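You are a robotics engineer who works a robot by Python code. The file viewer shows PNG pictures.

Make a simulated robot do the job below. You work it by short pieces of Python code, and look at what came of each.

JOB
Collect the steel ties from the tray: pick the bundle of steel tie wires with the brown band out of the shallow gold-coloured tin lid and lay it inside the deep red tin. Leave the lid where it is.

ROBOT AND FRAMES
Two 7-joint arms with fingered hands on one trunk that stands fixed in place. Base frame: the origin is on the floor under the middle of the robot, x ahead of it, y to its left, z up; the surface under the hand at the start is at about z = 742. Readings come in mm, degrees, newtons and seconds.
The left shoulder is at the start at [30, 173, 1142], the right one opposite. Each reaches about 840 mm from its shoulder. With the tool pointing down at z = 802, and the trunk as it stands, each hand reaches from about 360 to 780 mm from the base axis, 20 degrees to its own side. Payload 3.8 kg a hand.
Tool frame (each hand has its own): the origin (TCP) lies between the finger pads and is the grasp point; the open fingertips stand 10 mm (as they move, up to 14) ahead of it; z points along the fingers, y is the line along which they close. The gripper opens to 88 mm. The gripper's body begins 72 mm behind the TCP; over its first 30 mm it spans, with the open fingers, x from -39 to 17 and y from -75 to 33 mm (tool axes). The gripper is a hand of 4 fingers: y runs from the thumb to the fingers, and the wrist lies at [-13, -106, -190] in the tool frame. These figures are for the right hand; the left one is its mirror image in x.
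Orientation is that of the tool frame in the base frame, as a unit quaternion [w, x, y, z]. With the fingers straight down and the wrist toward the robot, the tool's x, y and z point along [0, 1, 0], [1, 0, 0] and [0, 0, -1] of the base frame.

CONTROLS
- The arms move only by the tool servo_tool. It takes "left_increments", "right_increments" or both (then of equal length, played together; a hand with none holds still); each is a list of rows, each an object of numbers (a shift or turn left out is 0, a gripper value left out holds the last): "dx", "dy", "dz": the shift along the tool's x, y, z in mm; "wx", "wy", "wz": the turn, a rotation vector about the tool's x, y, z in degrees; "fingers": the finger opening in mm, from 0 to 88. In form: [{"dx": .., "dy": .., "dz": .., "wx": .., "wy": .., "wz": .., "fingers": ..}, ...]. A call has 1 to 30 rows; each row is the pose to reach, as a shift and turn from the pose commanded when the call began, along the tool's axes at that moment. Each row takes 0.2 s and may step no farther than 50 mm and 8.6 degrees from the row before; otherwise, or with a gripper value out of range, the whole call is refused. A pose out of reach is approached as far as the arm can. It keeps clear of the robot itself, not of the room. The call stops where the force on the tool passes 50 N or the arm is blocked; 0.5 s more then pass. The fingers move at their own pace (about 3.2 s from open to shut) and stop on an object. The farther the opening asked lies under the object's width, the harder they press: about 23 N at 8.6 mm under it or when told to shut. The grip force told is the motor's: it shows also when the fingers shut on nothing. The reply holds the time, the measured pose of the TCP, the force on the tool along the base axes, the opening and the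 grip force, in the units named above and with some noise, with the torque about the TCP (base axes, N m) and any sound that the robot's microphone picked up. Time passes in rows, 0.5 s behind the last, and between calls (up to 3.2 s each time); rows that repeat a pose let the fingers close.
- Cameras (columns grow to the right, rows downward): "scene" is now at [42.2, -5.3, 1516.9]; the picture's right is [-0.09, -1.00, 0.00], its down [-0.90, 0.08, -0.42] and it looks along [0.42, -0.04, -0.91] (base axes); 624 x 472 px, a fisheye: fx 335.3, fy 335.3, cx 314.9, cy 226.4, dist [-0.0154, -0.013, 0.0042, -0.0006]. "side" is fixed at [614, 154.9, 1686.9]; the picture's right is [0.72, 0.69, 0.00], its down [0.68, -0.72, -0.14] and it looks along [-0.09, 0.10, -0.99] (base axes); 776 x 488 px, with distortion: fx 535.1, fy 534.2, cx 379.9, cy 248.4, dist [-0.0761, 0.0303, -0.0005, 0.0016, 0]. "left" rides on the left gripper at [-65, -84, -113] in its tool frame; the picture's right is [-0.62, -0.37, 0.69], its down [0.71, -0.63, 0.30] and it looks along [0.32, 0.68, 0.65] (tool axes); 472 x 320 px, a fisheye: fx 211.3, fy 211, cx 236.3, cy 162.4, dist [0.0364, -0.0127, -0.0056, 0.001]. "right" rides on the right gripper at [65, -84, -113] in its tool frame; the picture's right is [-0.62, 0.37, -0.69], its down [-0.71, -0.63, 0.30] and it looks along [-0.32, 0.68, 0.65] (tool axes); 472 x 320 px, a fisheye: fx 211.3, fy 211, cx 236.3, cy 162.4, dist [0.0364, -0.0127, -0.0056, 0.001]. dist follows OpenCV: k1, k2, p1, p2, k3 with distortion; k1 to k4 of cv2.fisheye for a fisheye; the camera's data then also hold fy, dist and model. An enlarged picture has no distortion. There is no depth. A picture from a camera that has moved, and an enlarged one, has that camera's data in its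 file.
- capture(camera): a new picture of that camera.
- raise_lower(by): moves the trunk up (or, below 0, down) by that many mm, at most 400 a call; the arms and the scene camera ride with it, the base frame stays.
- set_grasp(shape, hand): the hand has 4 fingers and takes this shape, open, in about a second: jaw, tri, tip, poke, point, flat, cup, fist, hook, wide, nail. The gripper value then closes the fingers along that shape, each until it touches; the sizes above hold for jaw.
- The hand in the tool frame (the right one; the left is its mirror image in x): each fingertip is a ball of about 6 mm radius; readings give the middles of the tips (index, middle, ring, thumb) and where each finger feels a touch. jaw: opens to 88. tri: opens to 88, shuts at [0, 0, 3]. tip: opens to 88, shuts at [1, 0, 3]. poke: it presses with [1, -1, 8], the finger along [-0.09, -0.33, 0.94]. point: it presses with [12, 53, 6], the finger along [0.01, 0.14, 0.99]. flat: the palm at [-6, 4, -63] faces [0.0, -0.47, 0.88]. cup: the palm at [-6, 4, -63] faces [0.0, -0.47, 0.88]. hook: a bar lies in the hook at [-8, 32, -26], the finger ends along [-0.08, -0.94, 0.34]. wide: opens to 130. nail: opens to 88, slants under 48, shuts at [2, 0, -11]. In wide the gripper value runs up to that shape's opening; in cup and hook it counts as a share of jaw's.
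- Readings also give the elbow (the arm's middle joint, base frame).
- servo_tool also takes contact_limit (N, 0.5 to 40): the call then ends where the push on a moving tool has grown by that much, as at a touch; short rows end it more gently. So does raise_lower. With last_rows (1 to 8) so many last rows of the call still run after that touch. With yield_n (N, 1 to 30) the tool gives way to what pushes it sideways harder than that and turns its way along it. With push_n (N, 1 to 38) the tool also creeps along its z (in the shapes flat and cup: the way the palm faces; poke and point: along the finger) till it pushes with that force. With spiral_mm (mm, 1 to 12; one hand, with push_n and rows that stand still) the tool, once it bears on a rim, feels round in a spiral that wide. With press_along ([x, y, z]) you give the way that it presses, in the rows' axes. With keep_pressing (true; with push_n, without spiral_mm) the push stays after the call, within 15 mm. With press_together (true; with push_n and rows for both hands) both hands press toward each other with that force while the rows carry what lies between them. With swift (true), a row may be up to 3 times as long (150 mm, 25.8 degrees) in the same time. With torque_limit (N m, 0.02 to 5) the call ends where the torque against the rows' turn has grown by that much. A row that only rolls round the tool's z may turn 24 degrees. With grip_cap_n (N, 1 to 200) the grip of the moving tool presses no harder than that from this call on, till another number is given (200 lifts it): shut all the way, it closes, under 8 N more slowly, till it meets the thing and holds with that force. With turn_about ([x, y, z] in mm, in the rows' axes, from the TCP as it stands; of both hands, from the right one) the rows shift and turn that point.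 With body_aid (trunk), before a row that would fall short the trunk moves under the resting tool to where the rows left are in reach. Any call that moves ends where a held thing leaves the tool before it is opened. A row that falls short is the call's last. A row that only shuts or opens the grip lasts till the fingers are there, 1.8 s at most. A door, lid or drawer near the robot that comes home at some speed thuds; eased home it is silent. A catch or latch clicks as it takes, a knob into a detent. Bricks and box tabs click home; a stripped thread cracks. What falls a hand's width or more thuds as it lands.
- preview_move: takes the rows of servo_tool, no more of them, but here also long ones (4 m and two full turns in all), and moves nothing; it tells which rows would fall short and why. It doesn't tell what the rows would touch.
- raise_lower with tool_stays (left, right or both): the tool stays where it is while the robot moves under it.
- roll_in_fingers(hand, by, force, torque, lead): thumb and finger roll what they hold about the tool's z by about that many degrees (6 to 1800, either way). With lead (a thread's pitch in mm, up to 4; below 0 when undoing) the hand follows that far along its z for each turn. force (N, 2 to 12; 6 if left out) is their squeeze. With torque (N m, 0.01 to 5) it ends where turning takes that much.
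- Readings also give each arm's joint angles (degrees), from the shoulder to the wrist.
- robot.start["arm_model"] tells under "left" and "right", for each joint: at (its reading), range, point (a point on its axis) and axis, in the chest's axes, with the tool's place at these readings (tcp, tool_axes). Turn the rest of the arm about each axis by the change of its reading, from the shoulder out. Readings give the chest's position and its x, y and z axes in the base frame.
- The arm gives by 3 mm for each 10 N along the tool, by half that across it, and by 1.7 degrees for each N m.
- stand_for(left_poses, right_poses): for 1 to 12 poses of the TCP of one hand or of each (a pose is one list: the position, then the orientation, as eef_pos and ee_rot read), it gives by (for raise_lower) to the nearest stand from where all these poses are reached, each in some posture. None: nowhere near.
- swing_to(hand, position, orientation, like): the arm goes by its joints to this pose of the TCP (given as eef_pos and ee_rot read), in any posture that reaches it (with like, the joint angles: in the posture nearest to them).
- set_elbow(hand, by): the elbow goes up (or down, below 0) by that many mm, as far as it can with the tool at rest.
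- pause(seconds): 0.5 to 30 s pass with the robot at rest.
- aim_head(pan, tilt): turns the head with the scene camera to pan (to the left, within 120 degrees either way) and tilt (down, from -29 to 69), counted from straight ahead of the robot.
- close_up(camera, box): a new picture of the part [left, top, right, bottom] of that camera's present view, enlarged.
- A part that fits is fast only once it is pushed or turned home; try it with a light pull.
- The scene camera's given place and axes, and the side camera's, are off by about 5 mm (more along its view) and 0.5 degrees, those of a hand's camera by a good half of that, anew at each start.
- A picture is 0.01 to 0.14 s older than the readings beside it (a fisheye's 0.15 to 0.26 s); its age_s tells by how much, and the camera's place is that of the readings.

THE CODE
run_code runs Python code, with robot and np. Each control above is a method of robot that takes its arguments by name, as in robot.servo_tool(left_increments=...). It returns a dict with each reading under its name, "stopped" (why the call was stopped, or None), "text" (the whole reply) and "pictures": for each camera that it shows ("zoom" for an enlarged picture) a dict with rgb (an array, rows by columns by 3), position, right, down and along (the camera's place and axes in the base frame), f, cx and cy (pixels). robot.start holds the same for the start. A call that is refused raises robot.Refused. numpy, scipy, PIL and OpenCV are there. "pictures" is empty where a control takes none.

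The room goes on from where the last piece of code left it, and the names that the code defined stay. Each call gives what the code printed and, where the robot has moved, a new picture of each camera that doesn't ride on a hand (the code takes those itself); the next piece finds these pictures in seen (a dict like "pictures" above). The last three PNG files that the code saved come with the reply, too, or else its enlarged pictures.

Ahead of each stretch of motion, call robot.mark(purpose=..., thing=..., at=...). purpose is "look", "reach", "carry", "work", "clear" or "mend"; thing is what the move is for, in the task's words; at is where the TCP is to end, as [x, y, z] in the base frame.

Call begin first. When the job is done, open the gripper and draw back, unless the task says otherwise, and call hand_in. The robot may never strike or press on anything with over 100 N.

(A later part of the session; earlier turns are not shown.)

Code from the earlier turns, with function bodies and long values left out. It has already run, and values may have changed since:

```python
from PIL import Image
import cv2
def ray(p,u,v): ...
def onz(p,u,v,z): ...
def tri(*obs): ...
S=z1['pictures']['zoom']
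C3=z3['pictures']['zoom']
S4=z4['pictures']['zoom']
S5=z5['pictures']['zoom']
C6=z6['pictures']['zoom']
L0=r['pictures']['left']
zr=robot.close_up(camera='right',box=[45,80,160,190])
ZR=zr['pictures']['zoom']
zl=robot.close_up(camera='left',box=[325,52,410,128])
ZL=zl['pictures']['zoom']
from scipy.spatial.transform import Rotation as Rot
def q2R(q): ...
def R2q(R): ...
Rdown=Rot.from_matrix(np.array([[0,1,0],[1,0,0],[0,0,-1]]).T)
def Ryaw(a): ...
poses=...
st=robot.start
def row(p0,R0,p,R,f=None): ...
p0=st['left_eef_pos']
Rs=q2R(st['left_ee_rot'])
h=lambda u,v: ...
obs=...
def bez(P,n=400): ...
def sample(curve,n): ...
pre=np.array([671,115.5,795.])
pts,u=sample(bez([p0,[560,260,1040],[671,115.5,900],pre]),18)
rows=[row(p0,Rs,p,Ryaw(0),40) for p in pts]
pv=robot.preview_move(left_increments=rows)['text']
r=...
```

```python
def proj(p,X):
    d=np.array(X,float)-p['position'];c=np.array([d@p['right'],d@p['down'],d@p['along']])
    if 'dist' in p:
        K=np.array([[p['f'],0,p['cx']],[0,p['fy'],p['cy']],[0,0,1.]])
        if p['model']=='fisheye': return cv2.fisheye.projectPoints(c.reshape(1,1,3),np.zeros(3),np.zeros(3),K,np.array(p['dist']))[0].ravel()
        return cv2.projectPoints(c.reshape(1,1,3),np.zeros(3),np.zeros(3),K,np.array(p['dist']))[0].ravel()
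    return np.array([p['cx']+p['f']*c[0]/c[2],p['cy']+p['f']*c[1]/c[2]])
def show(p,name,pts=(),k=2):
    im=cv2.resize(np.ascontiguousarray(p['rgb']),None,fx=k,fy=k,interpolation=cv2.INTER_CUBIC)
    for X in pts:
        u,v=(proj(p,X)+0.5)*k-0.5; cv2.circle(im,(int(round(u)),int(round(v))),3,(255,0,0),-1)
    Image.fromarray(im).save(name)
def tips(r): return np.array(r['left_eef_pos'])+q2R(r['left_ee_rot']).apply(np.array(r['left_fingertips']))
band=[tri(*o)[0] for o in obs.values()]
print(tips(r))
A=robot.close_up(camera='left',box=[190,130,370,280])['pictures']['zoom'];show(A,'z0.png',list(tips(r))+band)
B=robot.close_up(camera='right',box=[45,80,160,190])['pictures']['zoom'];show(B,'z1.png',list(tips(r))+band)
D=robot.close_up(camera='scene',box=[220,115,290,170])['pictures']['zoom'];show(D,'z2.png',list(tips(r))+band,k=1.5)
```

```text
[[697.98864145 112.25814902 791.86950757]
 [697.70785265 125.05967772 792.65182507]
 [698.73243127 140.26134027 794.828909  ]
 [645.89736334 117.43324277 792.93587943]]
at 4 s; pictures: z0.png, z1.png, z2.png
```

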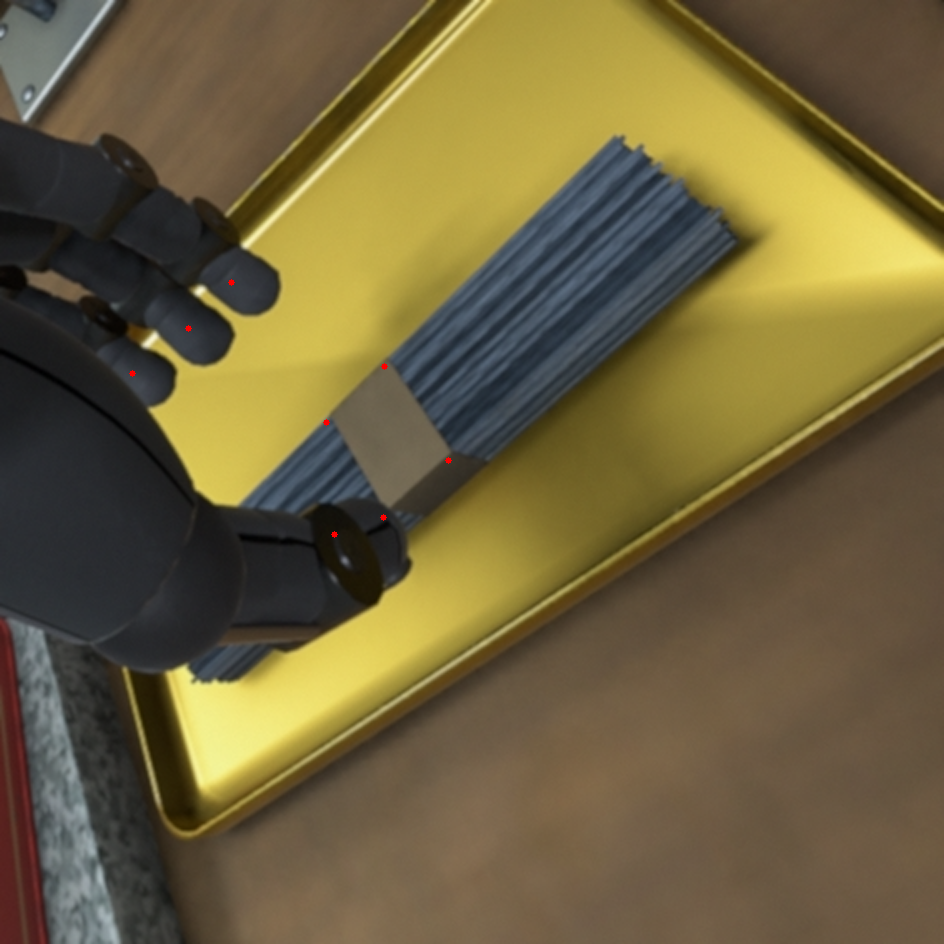

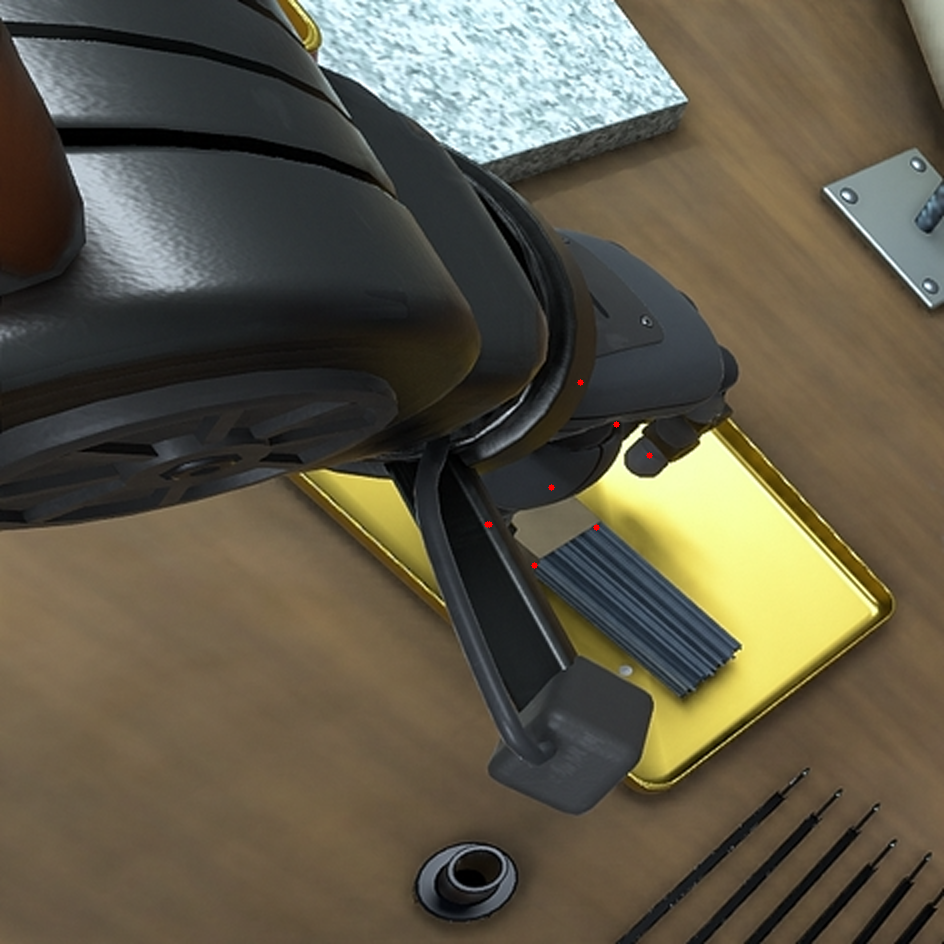

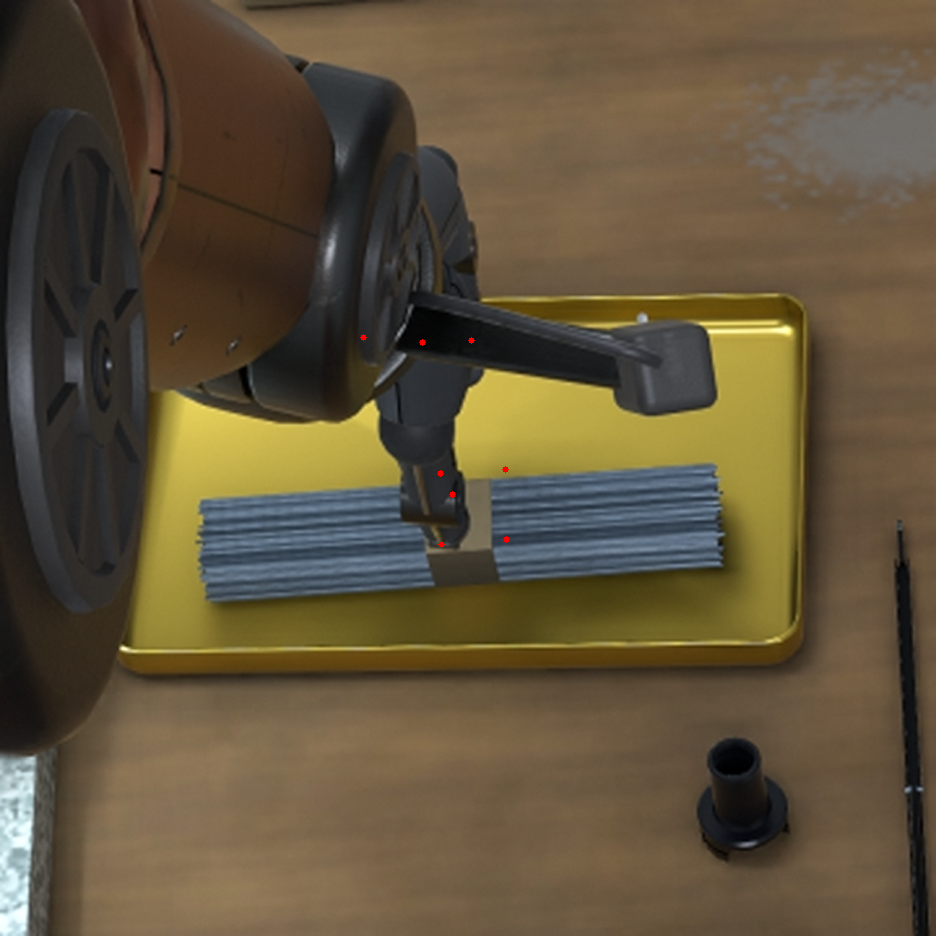

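```python
def ony(p,u,v,y):
    o,d=ray(p,u,v); return o+d*(y-o[1])/d[1]
for y in [110,112,114]: print('knuckle',ony(A,*h(346,556),y).round(1))
print('knuckle tri',tri((A,*h(346,556)),(D,(456+14)/1.5,(497-10)/1.5)))
print('thumb mid joint',tri((A,*h(165,590)),(D,(417+14)/1.5,(430-10)/1.5)))
print('index knuckles',[ony(A,*h(*uv),104).round(1) for uv in [(218,222),(127,160)]])
for k,uv in [('fr',(391,361)),('nr',(455,452)),('fl',(332,417))]:
    print(k,onz(A,*h(*uv),757).round(1),tri((A,*h(*uv)),obs[k][3]),tri((A,*h(*uv)),*obs[k]))
for uv in [(300,765),(500,630),(700,498)]: print('rim',onz(A,*h(*uv),752.5).round(1))
print('band bottom',ony(A,*h(486,461),onz(A,*h(455,452),757)[1]).round(1))
print('ends',onz(A,*h(617,137),756).round(1),onz(A,*h(737,240),745).round(1),onz(A,*h(232,682),745).round(1))
```

```text
knuckle [636.1 110.  805.7]
knuckle [637.7 112.  802.2]
knuckle [639.3 114.  798.8]
knuckle tri (array([636.3, 110.2, 806.1]), [0.5, 0.5])
thumb mid joint (array([633.2, 115. , 836. ]), [0.3, 0.3])
index knuckles [array([702.9, 104. , 800.1]), array([711.2, 104. , 819.2])]
fr [682.9 107.4 757. ] (array([682.8, 107.5, 756.2]), [0.4, 0.4]) (array([683.3, 108.7, 756.6]), [1.2, 3.4, 4.9, 2.7, 1.5])
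nr [659.5 107.1 757. ] (array([659.8, 107.6, 755.4]), [0.4, 0.4]) (array([659.7, 108.7, 756.2]), [1.3, 3.3, 4.9, 2.5, 1.1])
fl [683.1 125.3 757. ] (array([683.2, 125.4, 756.8]), [0.1, 0.1]) (array([683.1, 126.5, 757. ]), [1.1, 3.1, 4.7, 1.7, 1.0])
rim [635.5 171.6 752.5]
rim [632.5 120.4 752.5]
rim [629.7  79.6 752.5]
band bottom [659.3 107.1 745.6]
ends [684.   46.8 756. ] [659.7  46.9 745. ] [659.9 186.2 745. ]
at 4 s; pictures: none, as the robot has not moved
```

```python
pc=np.array(r['left_eef_pos']);Rc=Ryaw(0)
g=np.array([671.6,115.6,753.0])
pts,u=sample(bez([pc,g]),9)
robot.mark(purpose='reach',thing='bundle of steel tie wires with the brown band',at=g.tolist())
r=robot.servo_tool(left_increments=[row(pc,Rc,p,Rc,35) for p in pts],contact_limit=3);print(r['stopped']);print(r['text'][:900])
A2=robot.close_up(camera='left',box=[170,130,350,280])['pictures']['zoom'];show(A2,'z0.png')
D2=robot.close_up(camera='scene',box=[220,115,290,170])['pictures']['zoom'];show(D2,'z2.png',k=1.5)
```

```text
None
t: 6.4
left_eef_pos: [672.7, 114.2, 754.7]
left_ee_rot: [0.0, 0.708, 0.707, -0.001]
left_wrist_force: [0.7, -0.2, 0.7]
left_ft_torque: [-0.01, 0.0, 0.01]
left_finger_gap: 33.6
left_grasp_force: 0.1
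left_shape: jaw
left_fingertips: [[-5.0, 22.7, 3.4], [9.3, 22.6, 3.5], [22.2, 24.4, -0.2], [0.4, -23.2, 3.4]]
left_touch: [-, [7.4, 21.5, 9.4], -, -]
left_joint angles: [-9.6, 84.6, -24.5, 59.7, -9.5, 2.0, 17.3]
left_elbow: [353.6, 136.7, 1156.2]
right_eef_pos: [591.6, -36.1, 1030.8]
right_ee_rot: [0.0, 0.708, 0.706, 0.0]
right_wrist_force: [0.2, 1.8, -0.4]
right_ft_torque: [-0.02, 0.01, 0.02]
right_finger_gap: 87.8
right_grasp_force: 0.1
right_shape: jaw
right_fingertips: [[5.1, 48.5, 2.0], [-8.7, 50.1, 2.4], [-22.7, 50.2, 0.1], [-0.1, -50.2, 1.0]]
right_joint angles: [-39.3, 46.5, -32.0, 92.5, -22.4, 16.5, 35.4]
right_elbow: [237.8, -104.0, 1379.0]
left joints allow a turn about the tool's z
at 6 s; pictures: scene, side, z0.png, z2.png
```

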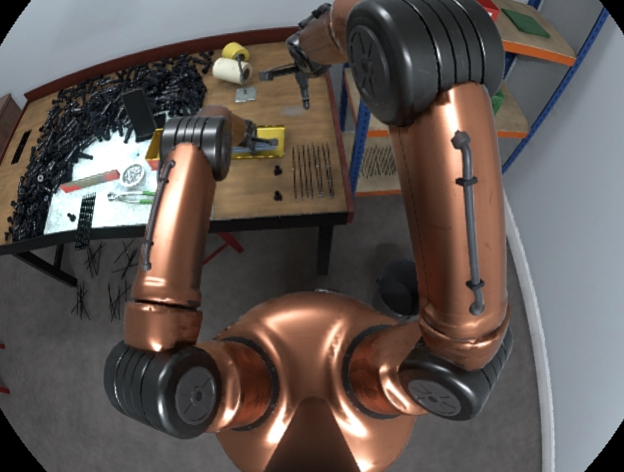

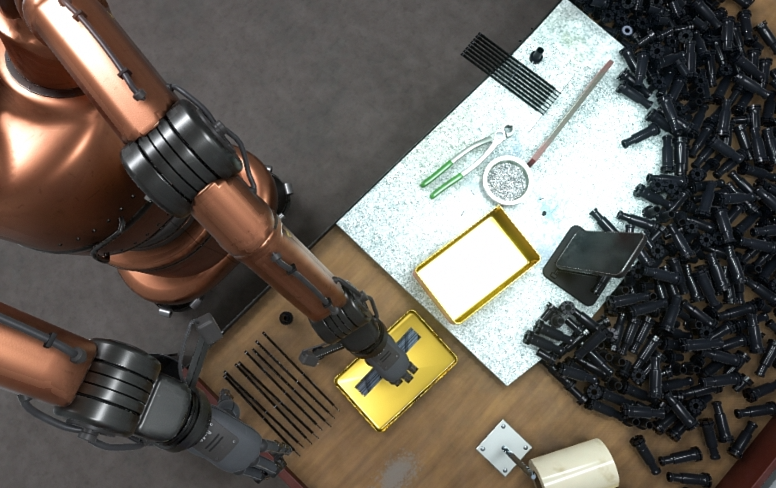

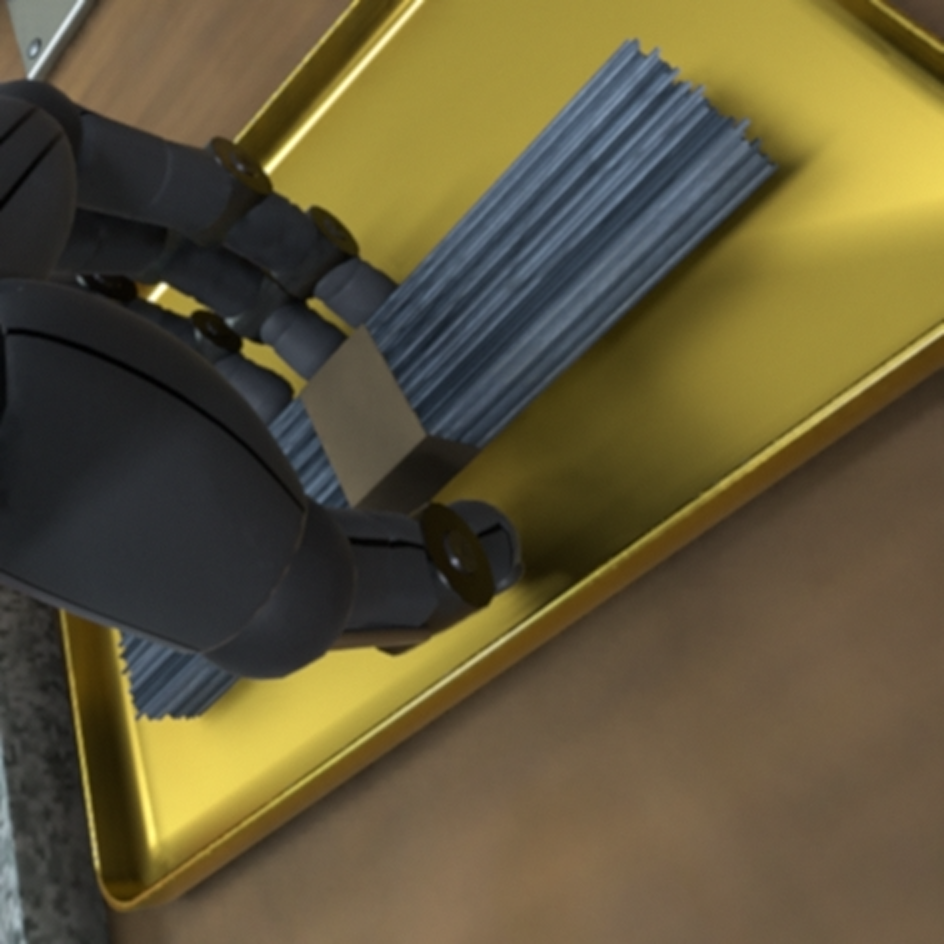

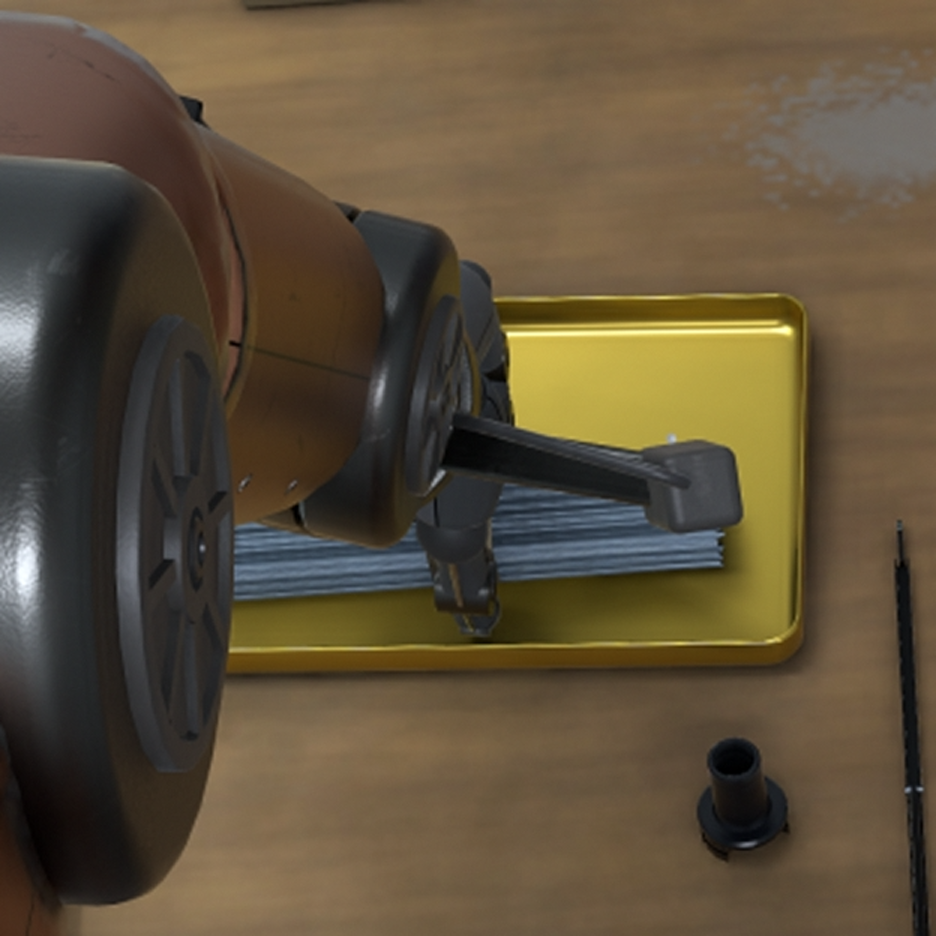

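```python
robot.mark(purpose='reach',thing='bundle of steel tie wires with the brown band',at=[672,115,754.5])
r=robot.servo_tool(left_increments=[dict(fingers=10)],grip_cap_n=18);print(r['stopped']);print(r['text'][:600])
A3=robot.close_up(camera='left',box=[170,130,350,280])['pictures']['zoom'];show(A3,'z0.png')
```

```text
None
t: 7.5
left_eef_pos: [672.6, 114.2, 754.2]
left_ee_rot: [0.0, 0.708, 0.706, -0.001]
left_wrist_force: [0.2, -0.2, 0.0]
left_mean force: [0.4, -0.38, 0.75]
left_ft_torque: [-0.02, -0.03, -0.01]
left_finger_gap: 20.9
left_grasp_force: 17.9
left_shape: jaw
left_fingertips: [[-4.1, 16.2, 3.2], [10.1, 16.1, 3.1], [24.0, 15.5, -0.1], [-1.4, -14.8, 1.6]]
left_touch: [[-5.2, 13.6, 2.9], [9.1, 11.8, 3.1], [23.2, 11.0, 0.3], [-0.3, -11.9, 2.0]]
left_joint angles: [-9.5, 84.6, -24.4, 59.7, -9.6, 1.9, 17.3]
left_elbow: [353.6, 136.7, 1156.2]
right_eef_pos: [591.7, -36.1, 1030.7]
right_ee_rot: [0.0, 0.708,
at 8 s; pictures: scene, side, z0.png
```

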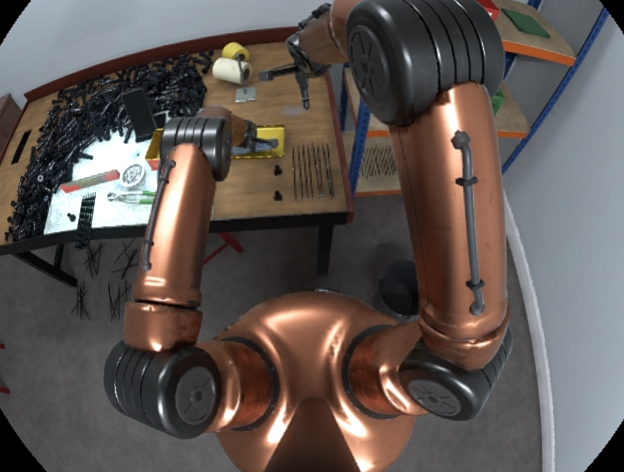

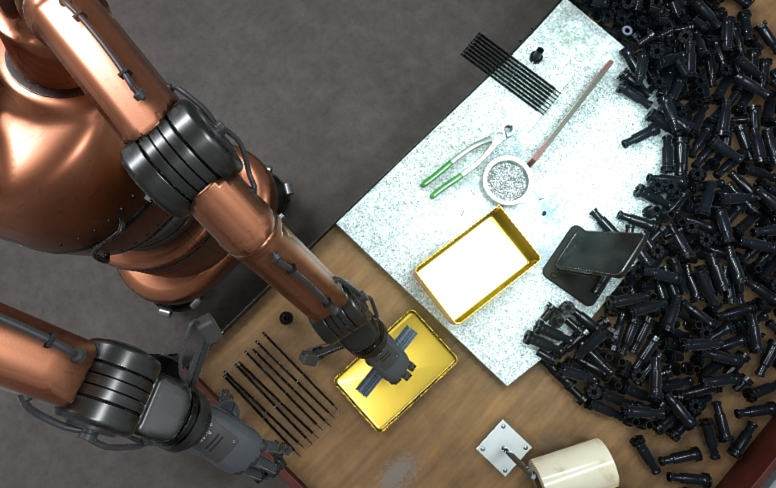

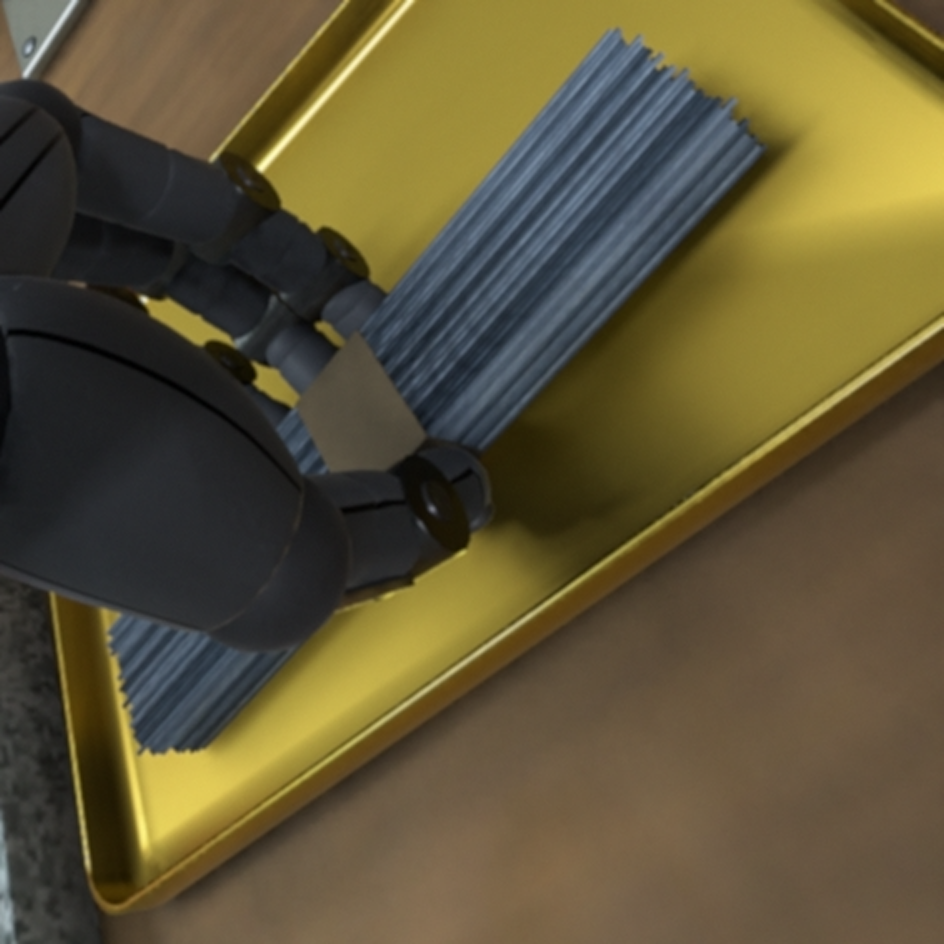

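```python
S7=robot.close_up(camera='side',box=[350,320,430,400])['pictures']['zoom'];show(S7,'z0.png',k=1)
def yaw(a,b):
    d=np.array(b)-np.array(a); return np.degrees(np.arctan2(-d[0],d[1]))
print('before',yaw(onz(A2,*h(778,168),747),onz(A2,*h(197,715),747)))
a=onz(A3,*h(766,148),747);b=onz(A3,*h(207,748),747);print('now',a,b,yaw(a,b))
print('tin edges',yaw(onz(S4,180,245,813),onz(S4,461,34,813)),yaw(onz(S4,332,444,813),onz(S4,602,233,813)))
c=[tri((S4,*a),(C3,*b),(L0,*h(*l))) for a,b,l in [((463,38),(134,383),(587,368)),((607,222),(191,224),(546,303)),((319,448),(498,238),(648,215)),((172,259),(461,402),(704,276))]]
print(c,np.mean([x[0] for x in c],axis=0))
```

```text
before -0.2303493511341409
now [659.77255162  45.85727131 747.        ] [651.04844134 180.60523815 747.        ] 3.7043826037391385
tin edges -9.590291349474992 -9.132428670116585
[(array([624.3, 432. , 811.4]), [2.7, 5.6, 5.7]), (array([734.9, 416.1, 813.7]), [4.3, 4.8, 0.5]), (array([708.2, 242.1, 812.9]), [3.5, 3.0, 1.1]), (array([597.1, 258.3, 809.1]), [2.0, 2.1, 1.5])] [666.125 337.125 811.775]
at 8 s; pictures: z0.png
```

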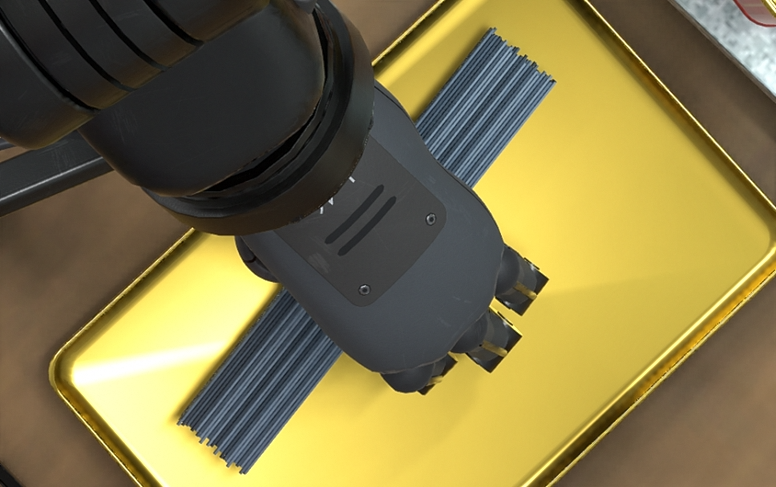

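```python
pc=np.array(r['left_eef_pos']);Rc=Ryaw(0)
over=np.array([667.5,334.5,832.])
cur=bez([pc,[pc[0],pc[1],850],[pc[0],pc[1]+10,900],[668,300,885],[over[0],over[1],880],over])
pts,u=sample(cur,20)
yw=-12*np.clip((pts[:,1]-pc[1])/(over[1]-pc[1]),0,1)
print(np.c_[pts,yw].round(0))
m=(cur[:,1]+73>228)&(cur[:,1]-68<256);print('lowest bundle bottom over the rim',cur[m,2].min()-9)
rows=[row(pc,Rc,p,Ryaw(a)) for p,a in zip(pts,yw)]
pv=robot.preview_move(left_increments=rows+[row(pc,Rc,[667.5,334.5,760],Ryaw(-12))])['text'];print(pv)
if pv.startswith('every row') and cur[m,2].min()-9>832:
    robot.mark(purpose='carry',thing='bundle of steel tie wires, to the deep red tin',at=over.tolist())
    r=robot.servo_tool(left_increments=rows);print(r['stopped']);print(r['text'])
    L2=robot.capture(camera='left')['pictures']['left'];show(L2,'z0.png',k=2.5)
    S8=robot.close_up(camera='side',box=[400,195,555,335])['pictures']['zoom'];show(S8,'z1.png',k=1)
```

```text
[[673. 114. 756.  -0.]
 [673. 114. 762.  -0.]
 [673. 114. 772.  -0.]
 [673. 115. 785.  -0.]
 [673. 117. 802.  -0.]
 [672. 122. 820.  -0.]
 [672. 133. 839.  -1.]
 [672. 150. 856.  -2.]
 [671. 172. 867.  -3.]
 [671. 196. 874.  -4.]
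 [670. 221. 878.  -6.]
 [670. 246. 879.  -7.]
 [669. 270. 878.  -8.]
 [668. 291. 875. -10.]
 [668. 310. 869. -11.]
 [668. 324. 860. -11.]
 [668. 332. 849. -12.]
 [668. 334. 840. -12.]
 [668. 334. 834. -12.]
 [668. 334. 832. -12.]]
lowest bundle bottom over the rim 850.0634115828469
every row is in reach
left fingertips at the last pose, as now bent (base frame): [[682.0, 329.0, 757.0], [684.0, 342.0, 757.0], [686.0, 356.0, 760.0], [652.0, 338.0, 758.0]]
None
t: 12.6
left_eef_pos: [666.9, 336.3, 829.3]
left_ee_rot: [0.0, 0.776, 0.631, 0.003]
left_wrist_force: [0.2, -0.2, -1.6]
left_ft_torque: [-0.04, 0.0, 0.03]
left_finger_gap: 19.9
left_grasp_force: 18.1
left_shape: jaw
left_fingertips: [[-5.8, 16.3, 2.9], [9.0, 16.0, 3.6], [23.6, 15.6, -0.5], [0.8, -16.2, 2.0]]
left_touch: [[-4.6, 13.0, 3.3], [9.6, 12.0, 2.7], [23.2, 10.5, -0.7], [0.9, -12.3, 2.6]]
left_joint angles: [31.0, 68.9, 18.1, 56.1, -23.6, 19.6, -28.7]
left_elbow: [306.9, 347.6, 1169.4]
right_eef_pos: [591.9, -35.9, 1030.6]
right_ee_rot: [0.0, 0.708, 0.706, 0.0]
right_wrist_force: [0.0, 0.2, 0.0]
right_ft_torque: [0.03, 0.04, 0.01]
right_finger_gap: 87.8
right_grasp_force: 0.2
right_shape: jaw
right_fingertips: [[5.1, 48.5, 2.0], [-8.7, 50.1, 2.4], [-22.7, 50.2, 0.1], [-0.1, -50.2, 1.0]]
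right_joint angles: [-39.3, 46.5, -32.0, 92.5, -22.4, 16.5, 35.4]
right_elbow: [237.8, -104.0, 1379.0]
left joints allow a turn about the tool's z of: [20.0, -90.0]
trunk travel left (down, up): [-148.0, 442.0]
chest position: [0.3, 0.5, 1140.9]
chest axes: [[1.0, 0.0, -0.0006], [0.0, 1.0, -0.0002], [0.0006, 0.0002, 1.0]]
head pan, tilt: [-5.1, 65.1]
at 13 s; pictures: scene, side, z0.png, z1.png
```

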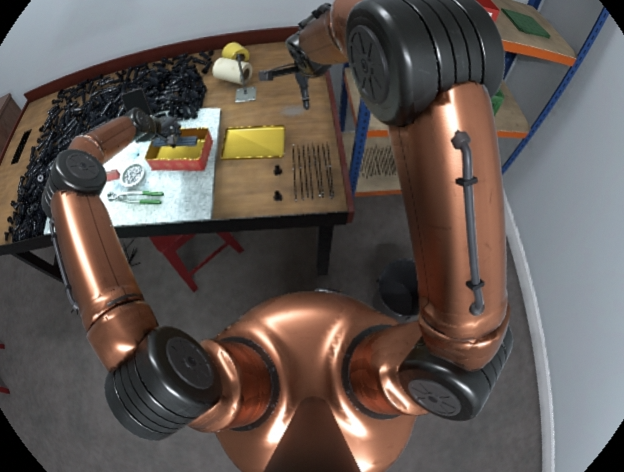

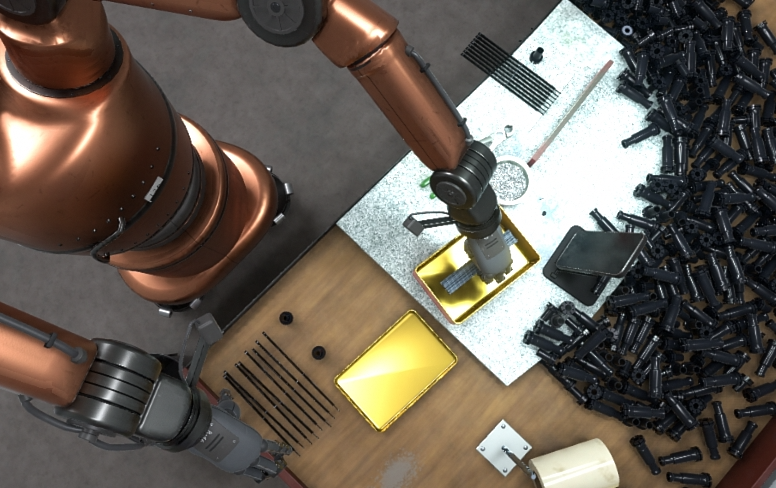

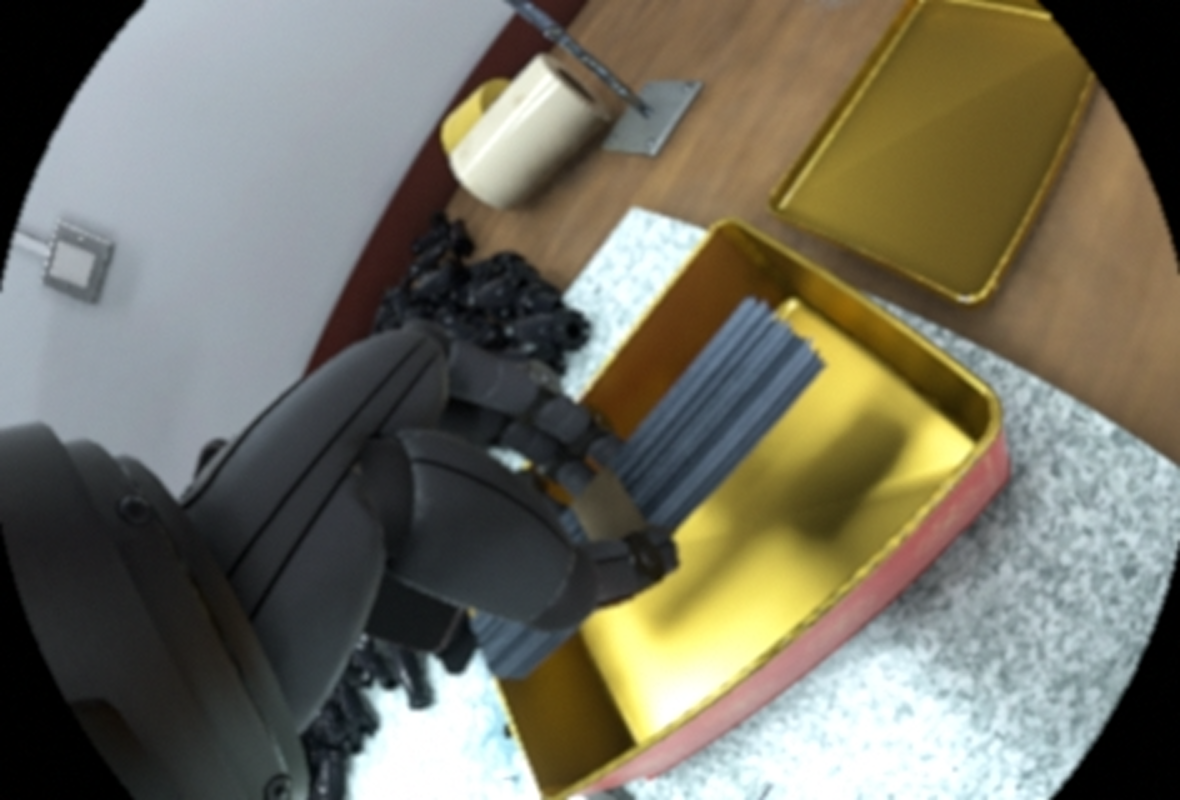

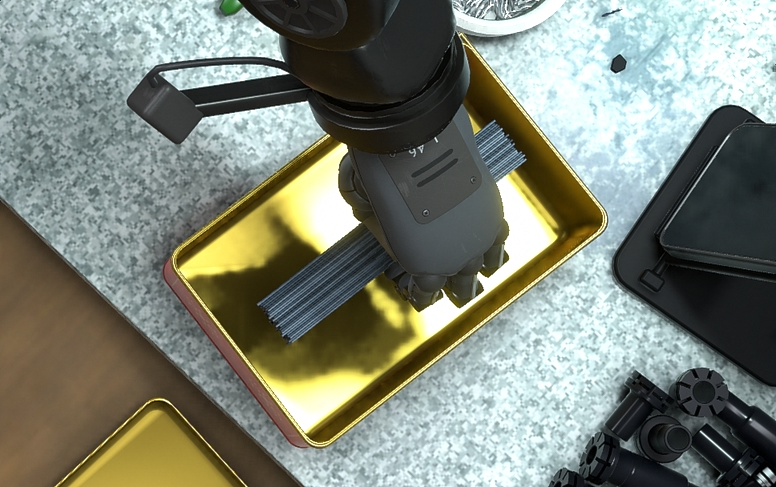

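```python
e1=onz(S8,274,323,832);e2=onz(S8,510,140,832)
tc=np.mean([onz(S8,*uv,812) for uv in [(463,38),(607,222),(319,448),(172,259)]],axis=0)
off=((e1+e2)/2-tc)[:2];print('bundle minus tin middle',off,yaw(e1,e2))
assert np.abs(off).max()<7
pc=np.array(r['left_eef_pos']);Rc=Ryaw(-12)
tx,ty=pc[0]-off[0]+1.5,pc[1]-off[1]
zs=list(np.arange(pc[2]-5,776,-5))+[773,770.5,768.5,767,765.5,764,762.5,761]
rows=[]
for z in zs:
    k=min(1,(pc[2]-z)/20);rows.append(row(pc,Rc,[pc[0]+k*(tx-pc[0]),pc[1]+k*(ty-pc[1]),z],Rc))
pv=robot.preview_move(left_increments=rows)['text'];print(pv);assert pv.startswith('every row')
robot.mark(purpose='carry',thing='bundle of steel tie wires, into the deep red tin',at=[float(tx),float(ty),766])
r=robot.servo_tool(left_increments=rows,contact_limit=2.5);print(r['stopped']);print(r['text'][:800])
L3=robot.capture(camera='left')['pictures']['left'];show(L3,'z0.png',k=2.5)
C9=robot.close_up(camera='scene',box=[130,110,230,185])['pictures']['zoom'];show(C9,'z1.png',k=1)
```

```text
bundle minus tin middle [-3.52963449 -0.28231467] -9.013582409642067
every row is in reach
left fingertips at the last pose, as now bent (base frame): [[686.0, 328.0, 760.0], [689.0, 342.0, 760.0], [691.0, 356.0, 763.0], [656.0, 341.0, 761.0]]
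stopped in row 16 (left hand): the force on the tool changed by as much as was asked; the commanded pose now lies on the row's line, as far along as the tool got
t: 16.4
left_eef_pos: [671.9, 337.0, 771.4]
left_ee_rot: [0.0, 0.775, 0.631, 0.002]
left_wrist_force: [-0.2, 0.6, 0.1]
left_ft_torque: [-0.04, 0.0, 0.06]
left_finger_gap: 19.9
left_grasp_force: 18.1
left_shape: jaw
left_fingertips: [[-5.8, 16.3, 2.9], [9.0, 16.0, 3.6], [23.6, 15.6, -0.5], [0.8, -16.2, 2.0]]
left_touch: [[-5.0, 11.7, 3.0], [9.4, 13.1, 3.5], [23.4, 12.0, 0.6], [1.3, -11.9, 1.8]]
left_joint angles: [31.9, 80.2, 20.9, 43.4, -23.7, 21.5, -34.2]
left_elbow: [310.7, 329.1, 1104.1]
right_eef_pos: [591.8, -35.9, 1030.6]
right_ee_rot: [0.0, 0.708, 0.706, 0.0]
right_wrist_force: [-0.6, 0.4, 0.5]
right_ft_torque: [0.01, 0.02, 0.0]
right_finger_gap: 87.8
right_grasp_force: 0.1
right_shape: jaw
right_fingertips: [[5.1, 48.5, 2.0], [-8.7, 50.1, 2.4], [-22.7, 50.2, 0.1], [-0.1, -50.2, 1.0
at 16 s; pictures: scene, side, z0.png, z1.png
```

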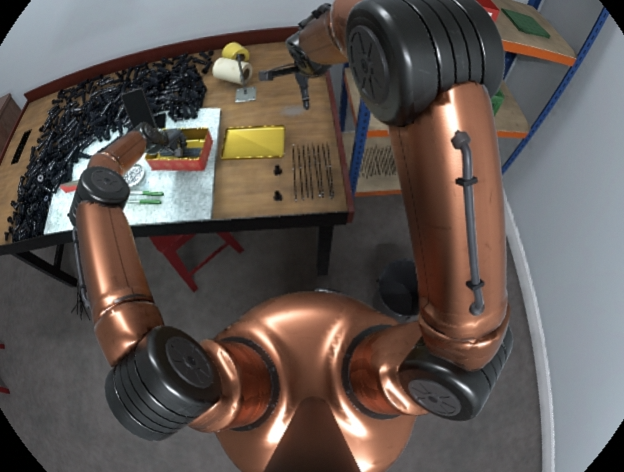

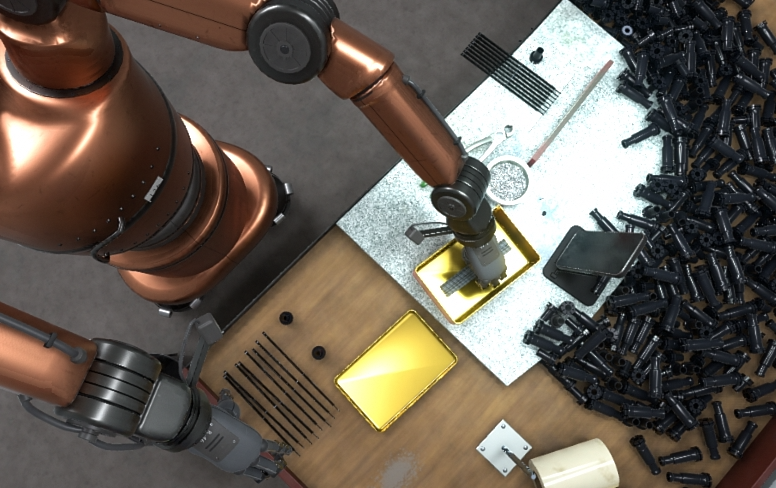

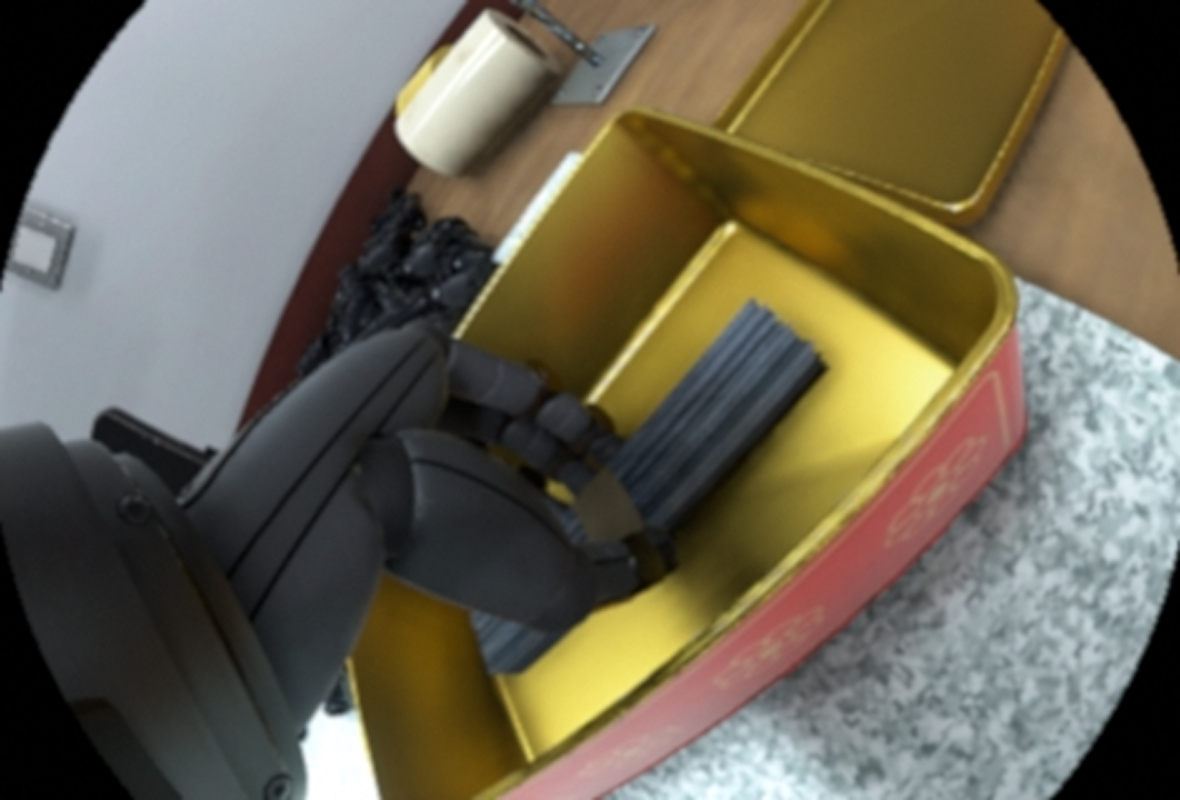

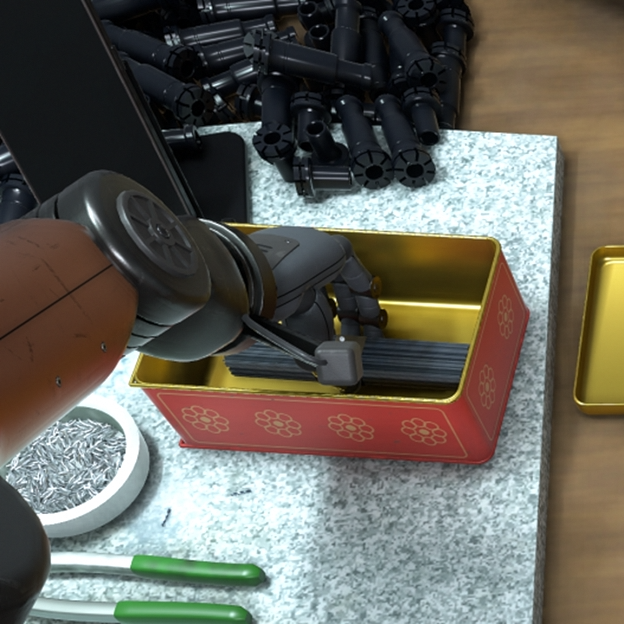

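```python
q=lambda u,v:((u+.5)/2.5-.5,(v+.5)/2.5-.5)
fl=tri((L2,*q(791,299)),(L3,*q(731,222)),(ZL,*h(52,775)));print('floor corner',fl)
print('slab corner',tri((L2,*q(634,206)),(ZR,*h(688,101)),(S,733,293),(C3,557,137)))
pc=np.array(r['left_eef_pos'])
assert pc[2]-9-fl[0][2]<4
up=np.array([pc[0]-25,pc[1]+4,930])
robot.mark(purpose='clear',thing='bundle of steel tie wires in the deep red tin',at=up.tolist())
pts,u=sample(bez([pc,pc+[0,0,70],pc+[0,0,125],up]),11)
rows=[dict(fingers=33)]+[row(pc,Rc,p,Rc,33 if p[2]<855 else 88) for p in pts]
print(pts.round(0))
pv=robot.preview_move(left_increments=rows)['text'];print(pv);assert pv.startswith('every row')
r=robot.servo_tool(left_increments=rows);print(r['stopped']);print(r['text'])
L4=robot.capture(camera='left')['pictures']['left'];show(L4,'z0.png',k=2.5)
C10=robot.close_up(camera='scene',box=[130,110,230,185])['pictures']['zoom'];show(C10,'z1.png',k=1)
S10=robot.close_up(camera='side',box=[320,295,480,445])['pictures']['zoom'];show(S10,'z2.png',k=1)
```

```text
floor corner (array([705.4, 244.4, 760.6]), [1.0, 0.3, 0.8])
slab corner (array([845.2, 228.6, 758.6]), [1.0, 1.0, 3.9, 4.7])
[[672. 337. 775.]
 [672. 337. 784.]
 [672. 337. 800.]
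 [672. 337. 819.]
 [671. 337. 841.]
 [669. 338. 864.]
 [665. 338. 886.]
 [660. 339. 905.]
 [654. 340. 919.]
 [649. 341. 927.]
 [647. 341. 930.]]
every row is in reach
left fingertips at the last pose, as now bent (base frame): [[661.0, 332.0, 927.0], [664.0, 345.0, 927.0], [666.0, 359.0, 930.0], [631.0, 344.0, 928.0]]
None
t: 19.8
left_eef_pos: [646.3, 339.4, 930.7]
left_ee_rot: [0.0, 0.775, 0.631, 0.002]
left_wrist_force: [-0.4, 0.1, -1.0]
left_ft_torque: [0.01, -0.04, 0.03]
left_finger_gap: 87.9
left_grasp_force: 0.0
left_shape: jaw
left_fingertips: [[-4.9, 49.4, 2.2], [8.5, 50.0, 3.9], [22.8, 49.5, 1.0], [-0.3, -49.1, 0.9]]
left_joint angles: [29.9, 52.9, 17.1, 69.1, -21.6, 22.5, -25.3]
left_elbow: [276.1, 352.2, 1253.4]
right_eef_pos: [591.7, -35.9, 1030.7]
right_ee_rot: [0.0, 0.708, 0.706, 0.0]
right_wrist_force: [0.1, -0.2, -0.1]
right_ft_torque: [0.03, -0.02, -0.01]
right_finger_gap: 87.8
right_grasp_force: 0.0
right_shape: jaw
right_fingertips: [[5.1, 48.5, 2.0], [-8.7, 50.1, 2.4], [-22.7, 50.2, 0.1], [-0.1, -50.2, 1.0]]
right_joint angles: [-39.3, 46.5, -32.0, 92.5, -22.4, 16.5, 35.4]
right_elbow: [237.8, -104.0, 1379.0]
left joints allow a turn about the tool's z of: [40.0, -110.0]
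trunk travel left (down, up): [-148.0, 442.0]
chest position: [0.1, 0.4, 1140.9]
chest axes: [[1.0, 0.0, -0.0004], [0.0, 1.0, -0.0002], [0.0004, 0.0002, 1.0]]
head pan, tilt: [-5.1, 65.1]
at 20 s; pictures: scene, side, z0.png, z1.png, z2.png
```

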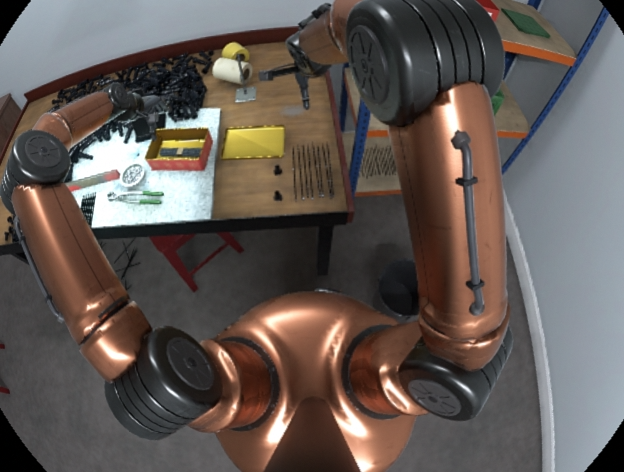

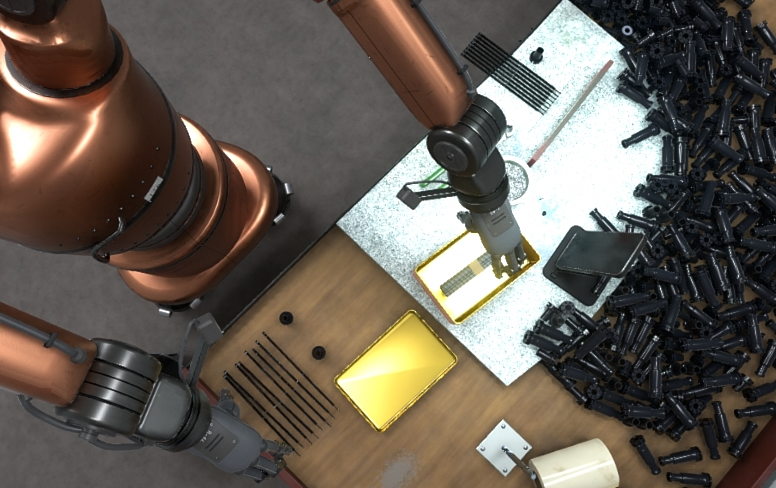

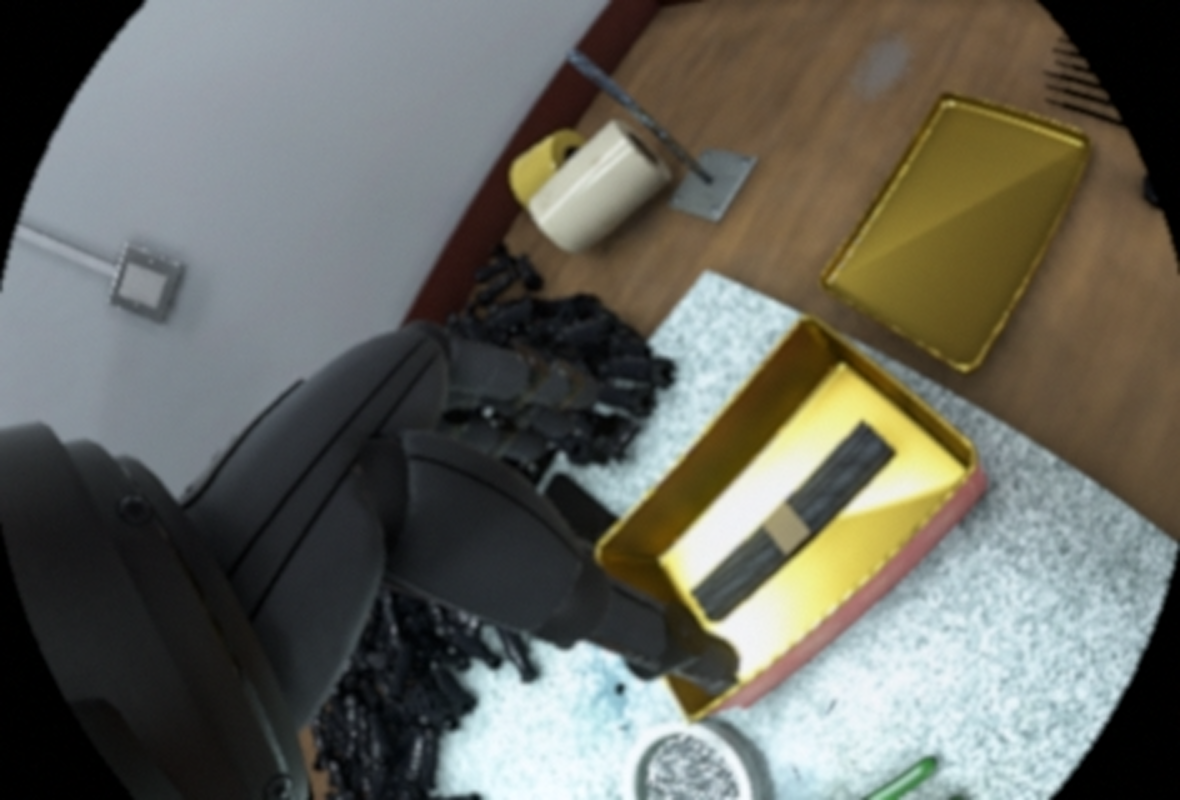

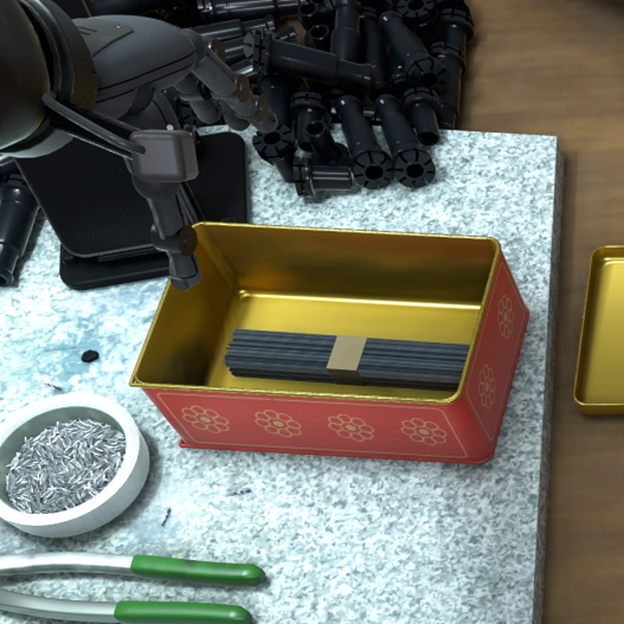

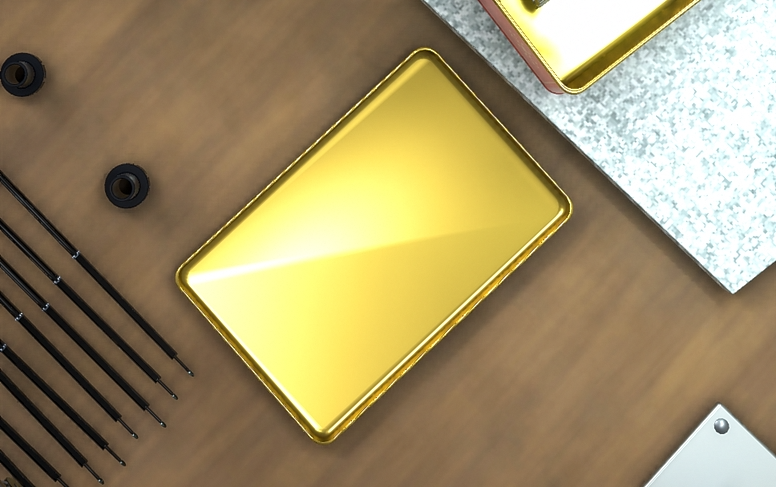

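Request:
hand_in()

```text
Handed in.
```

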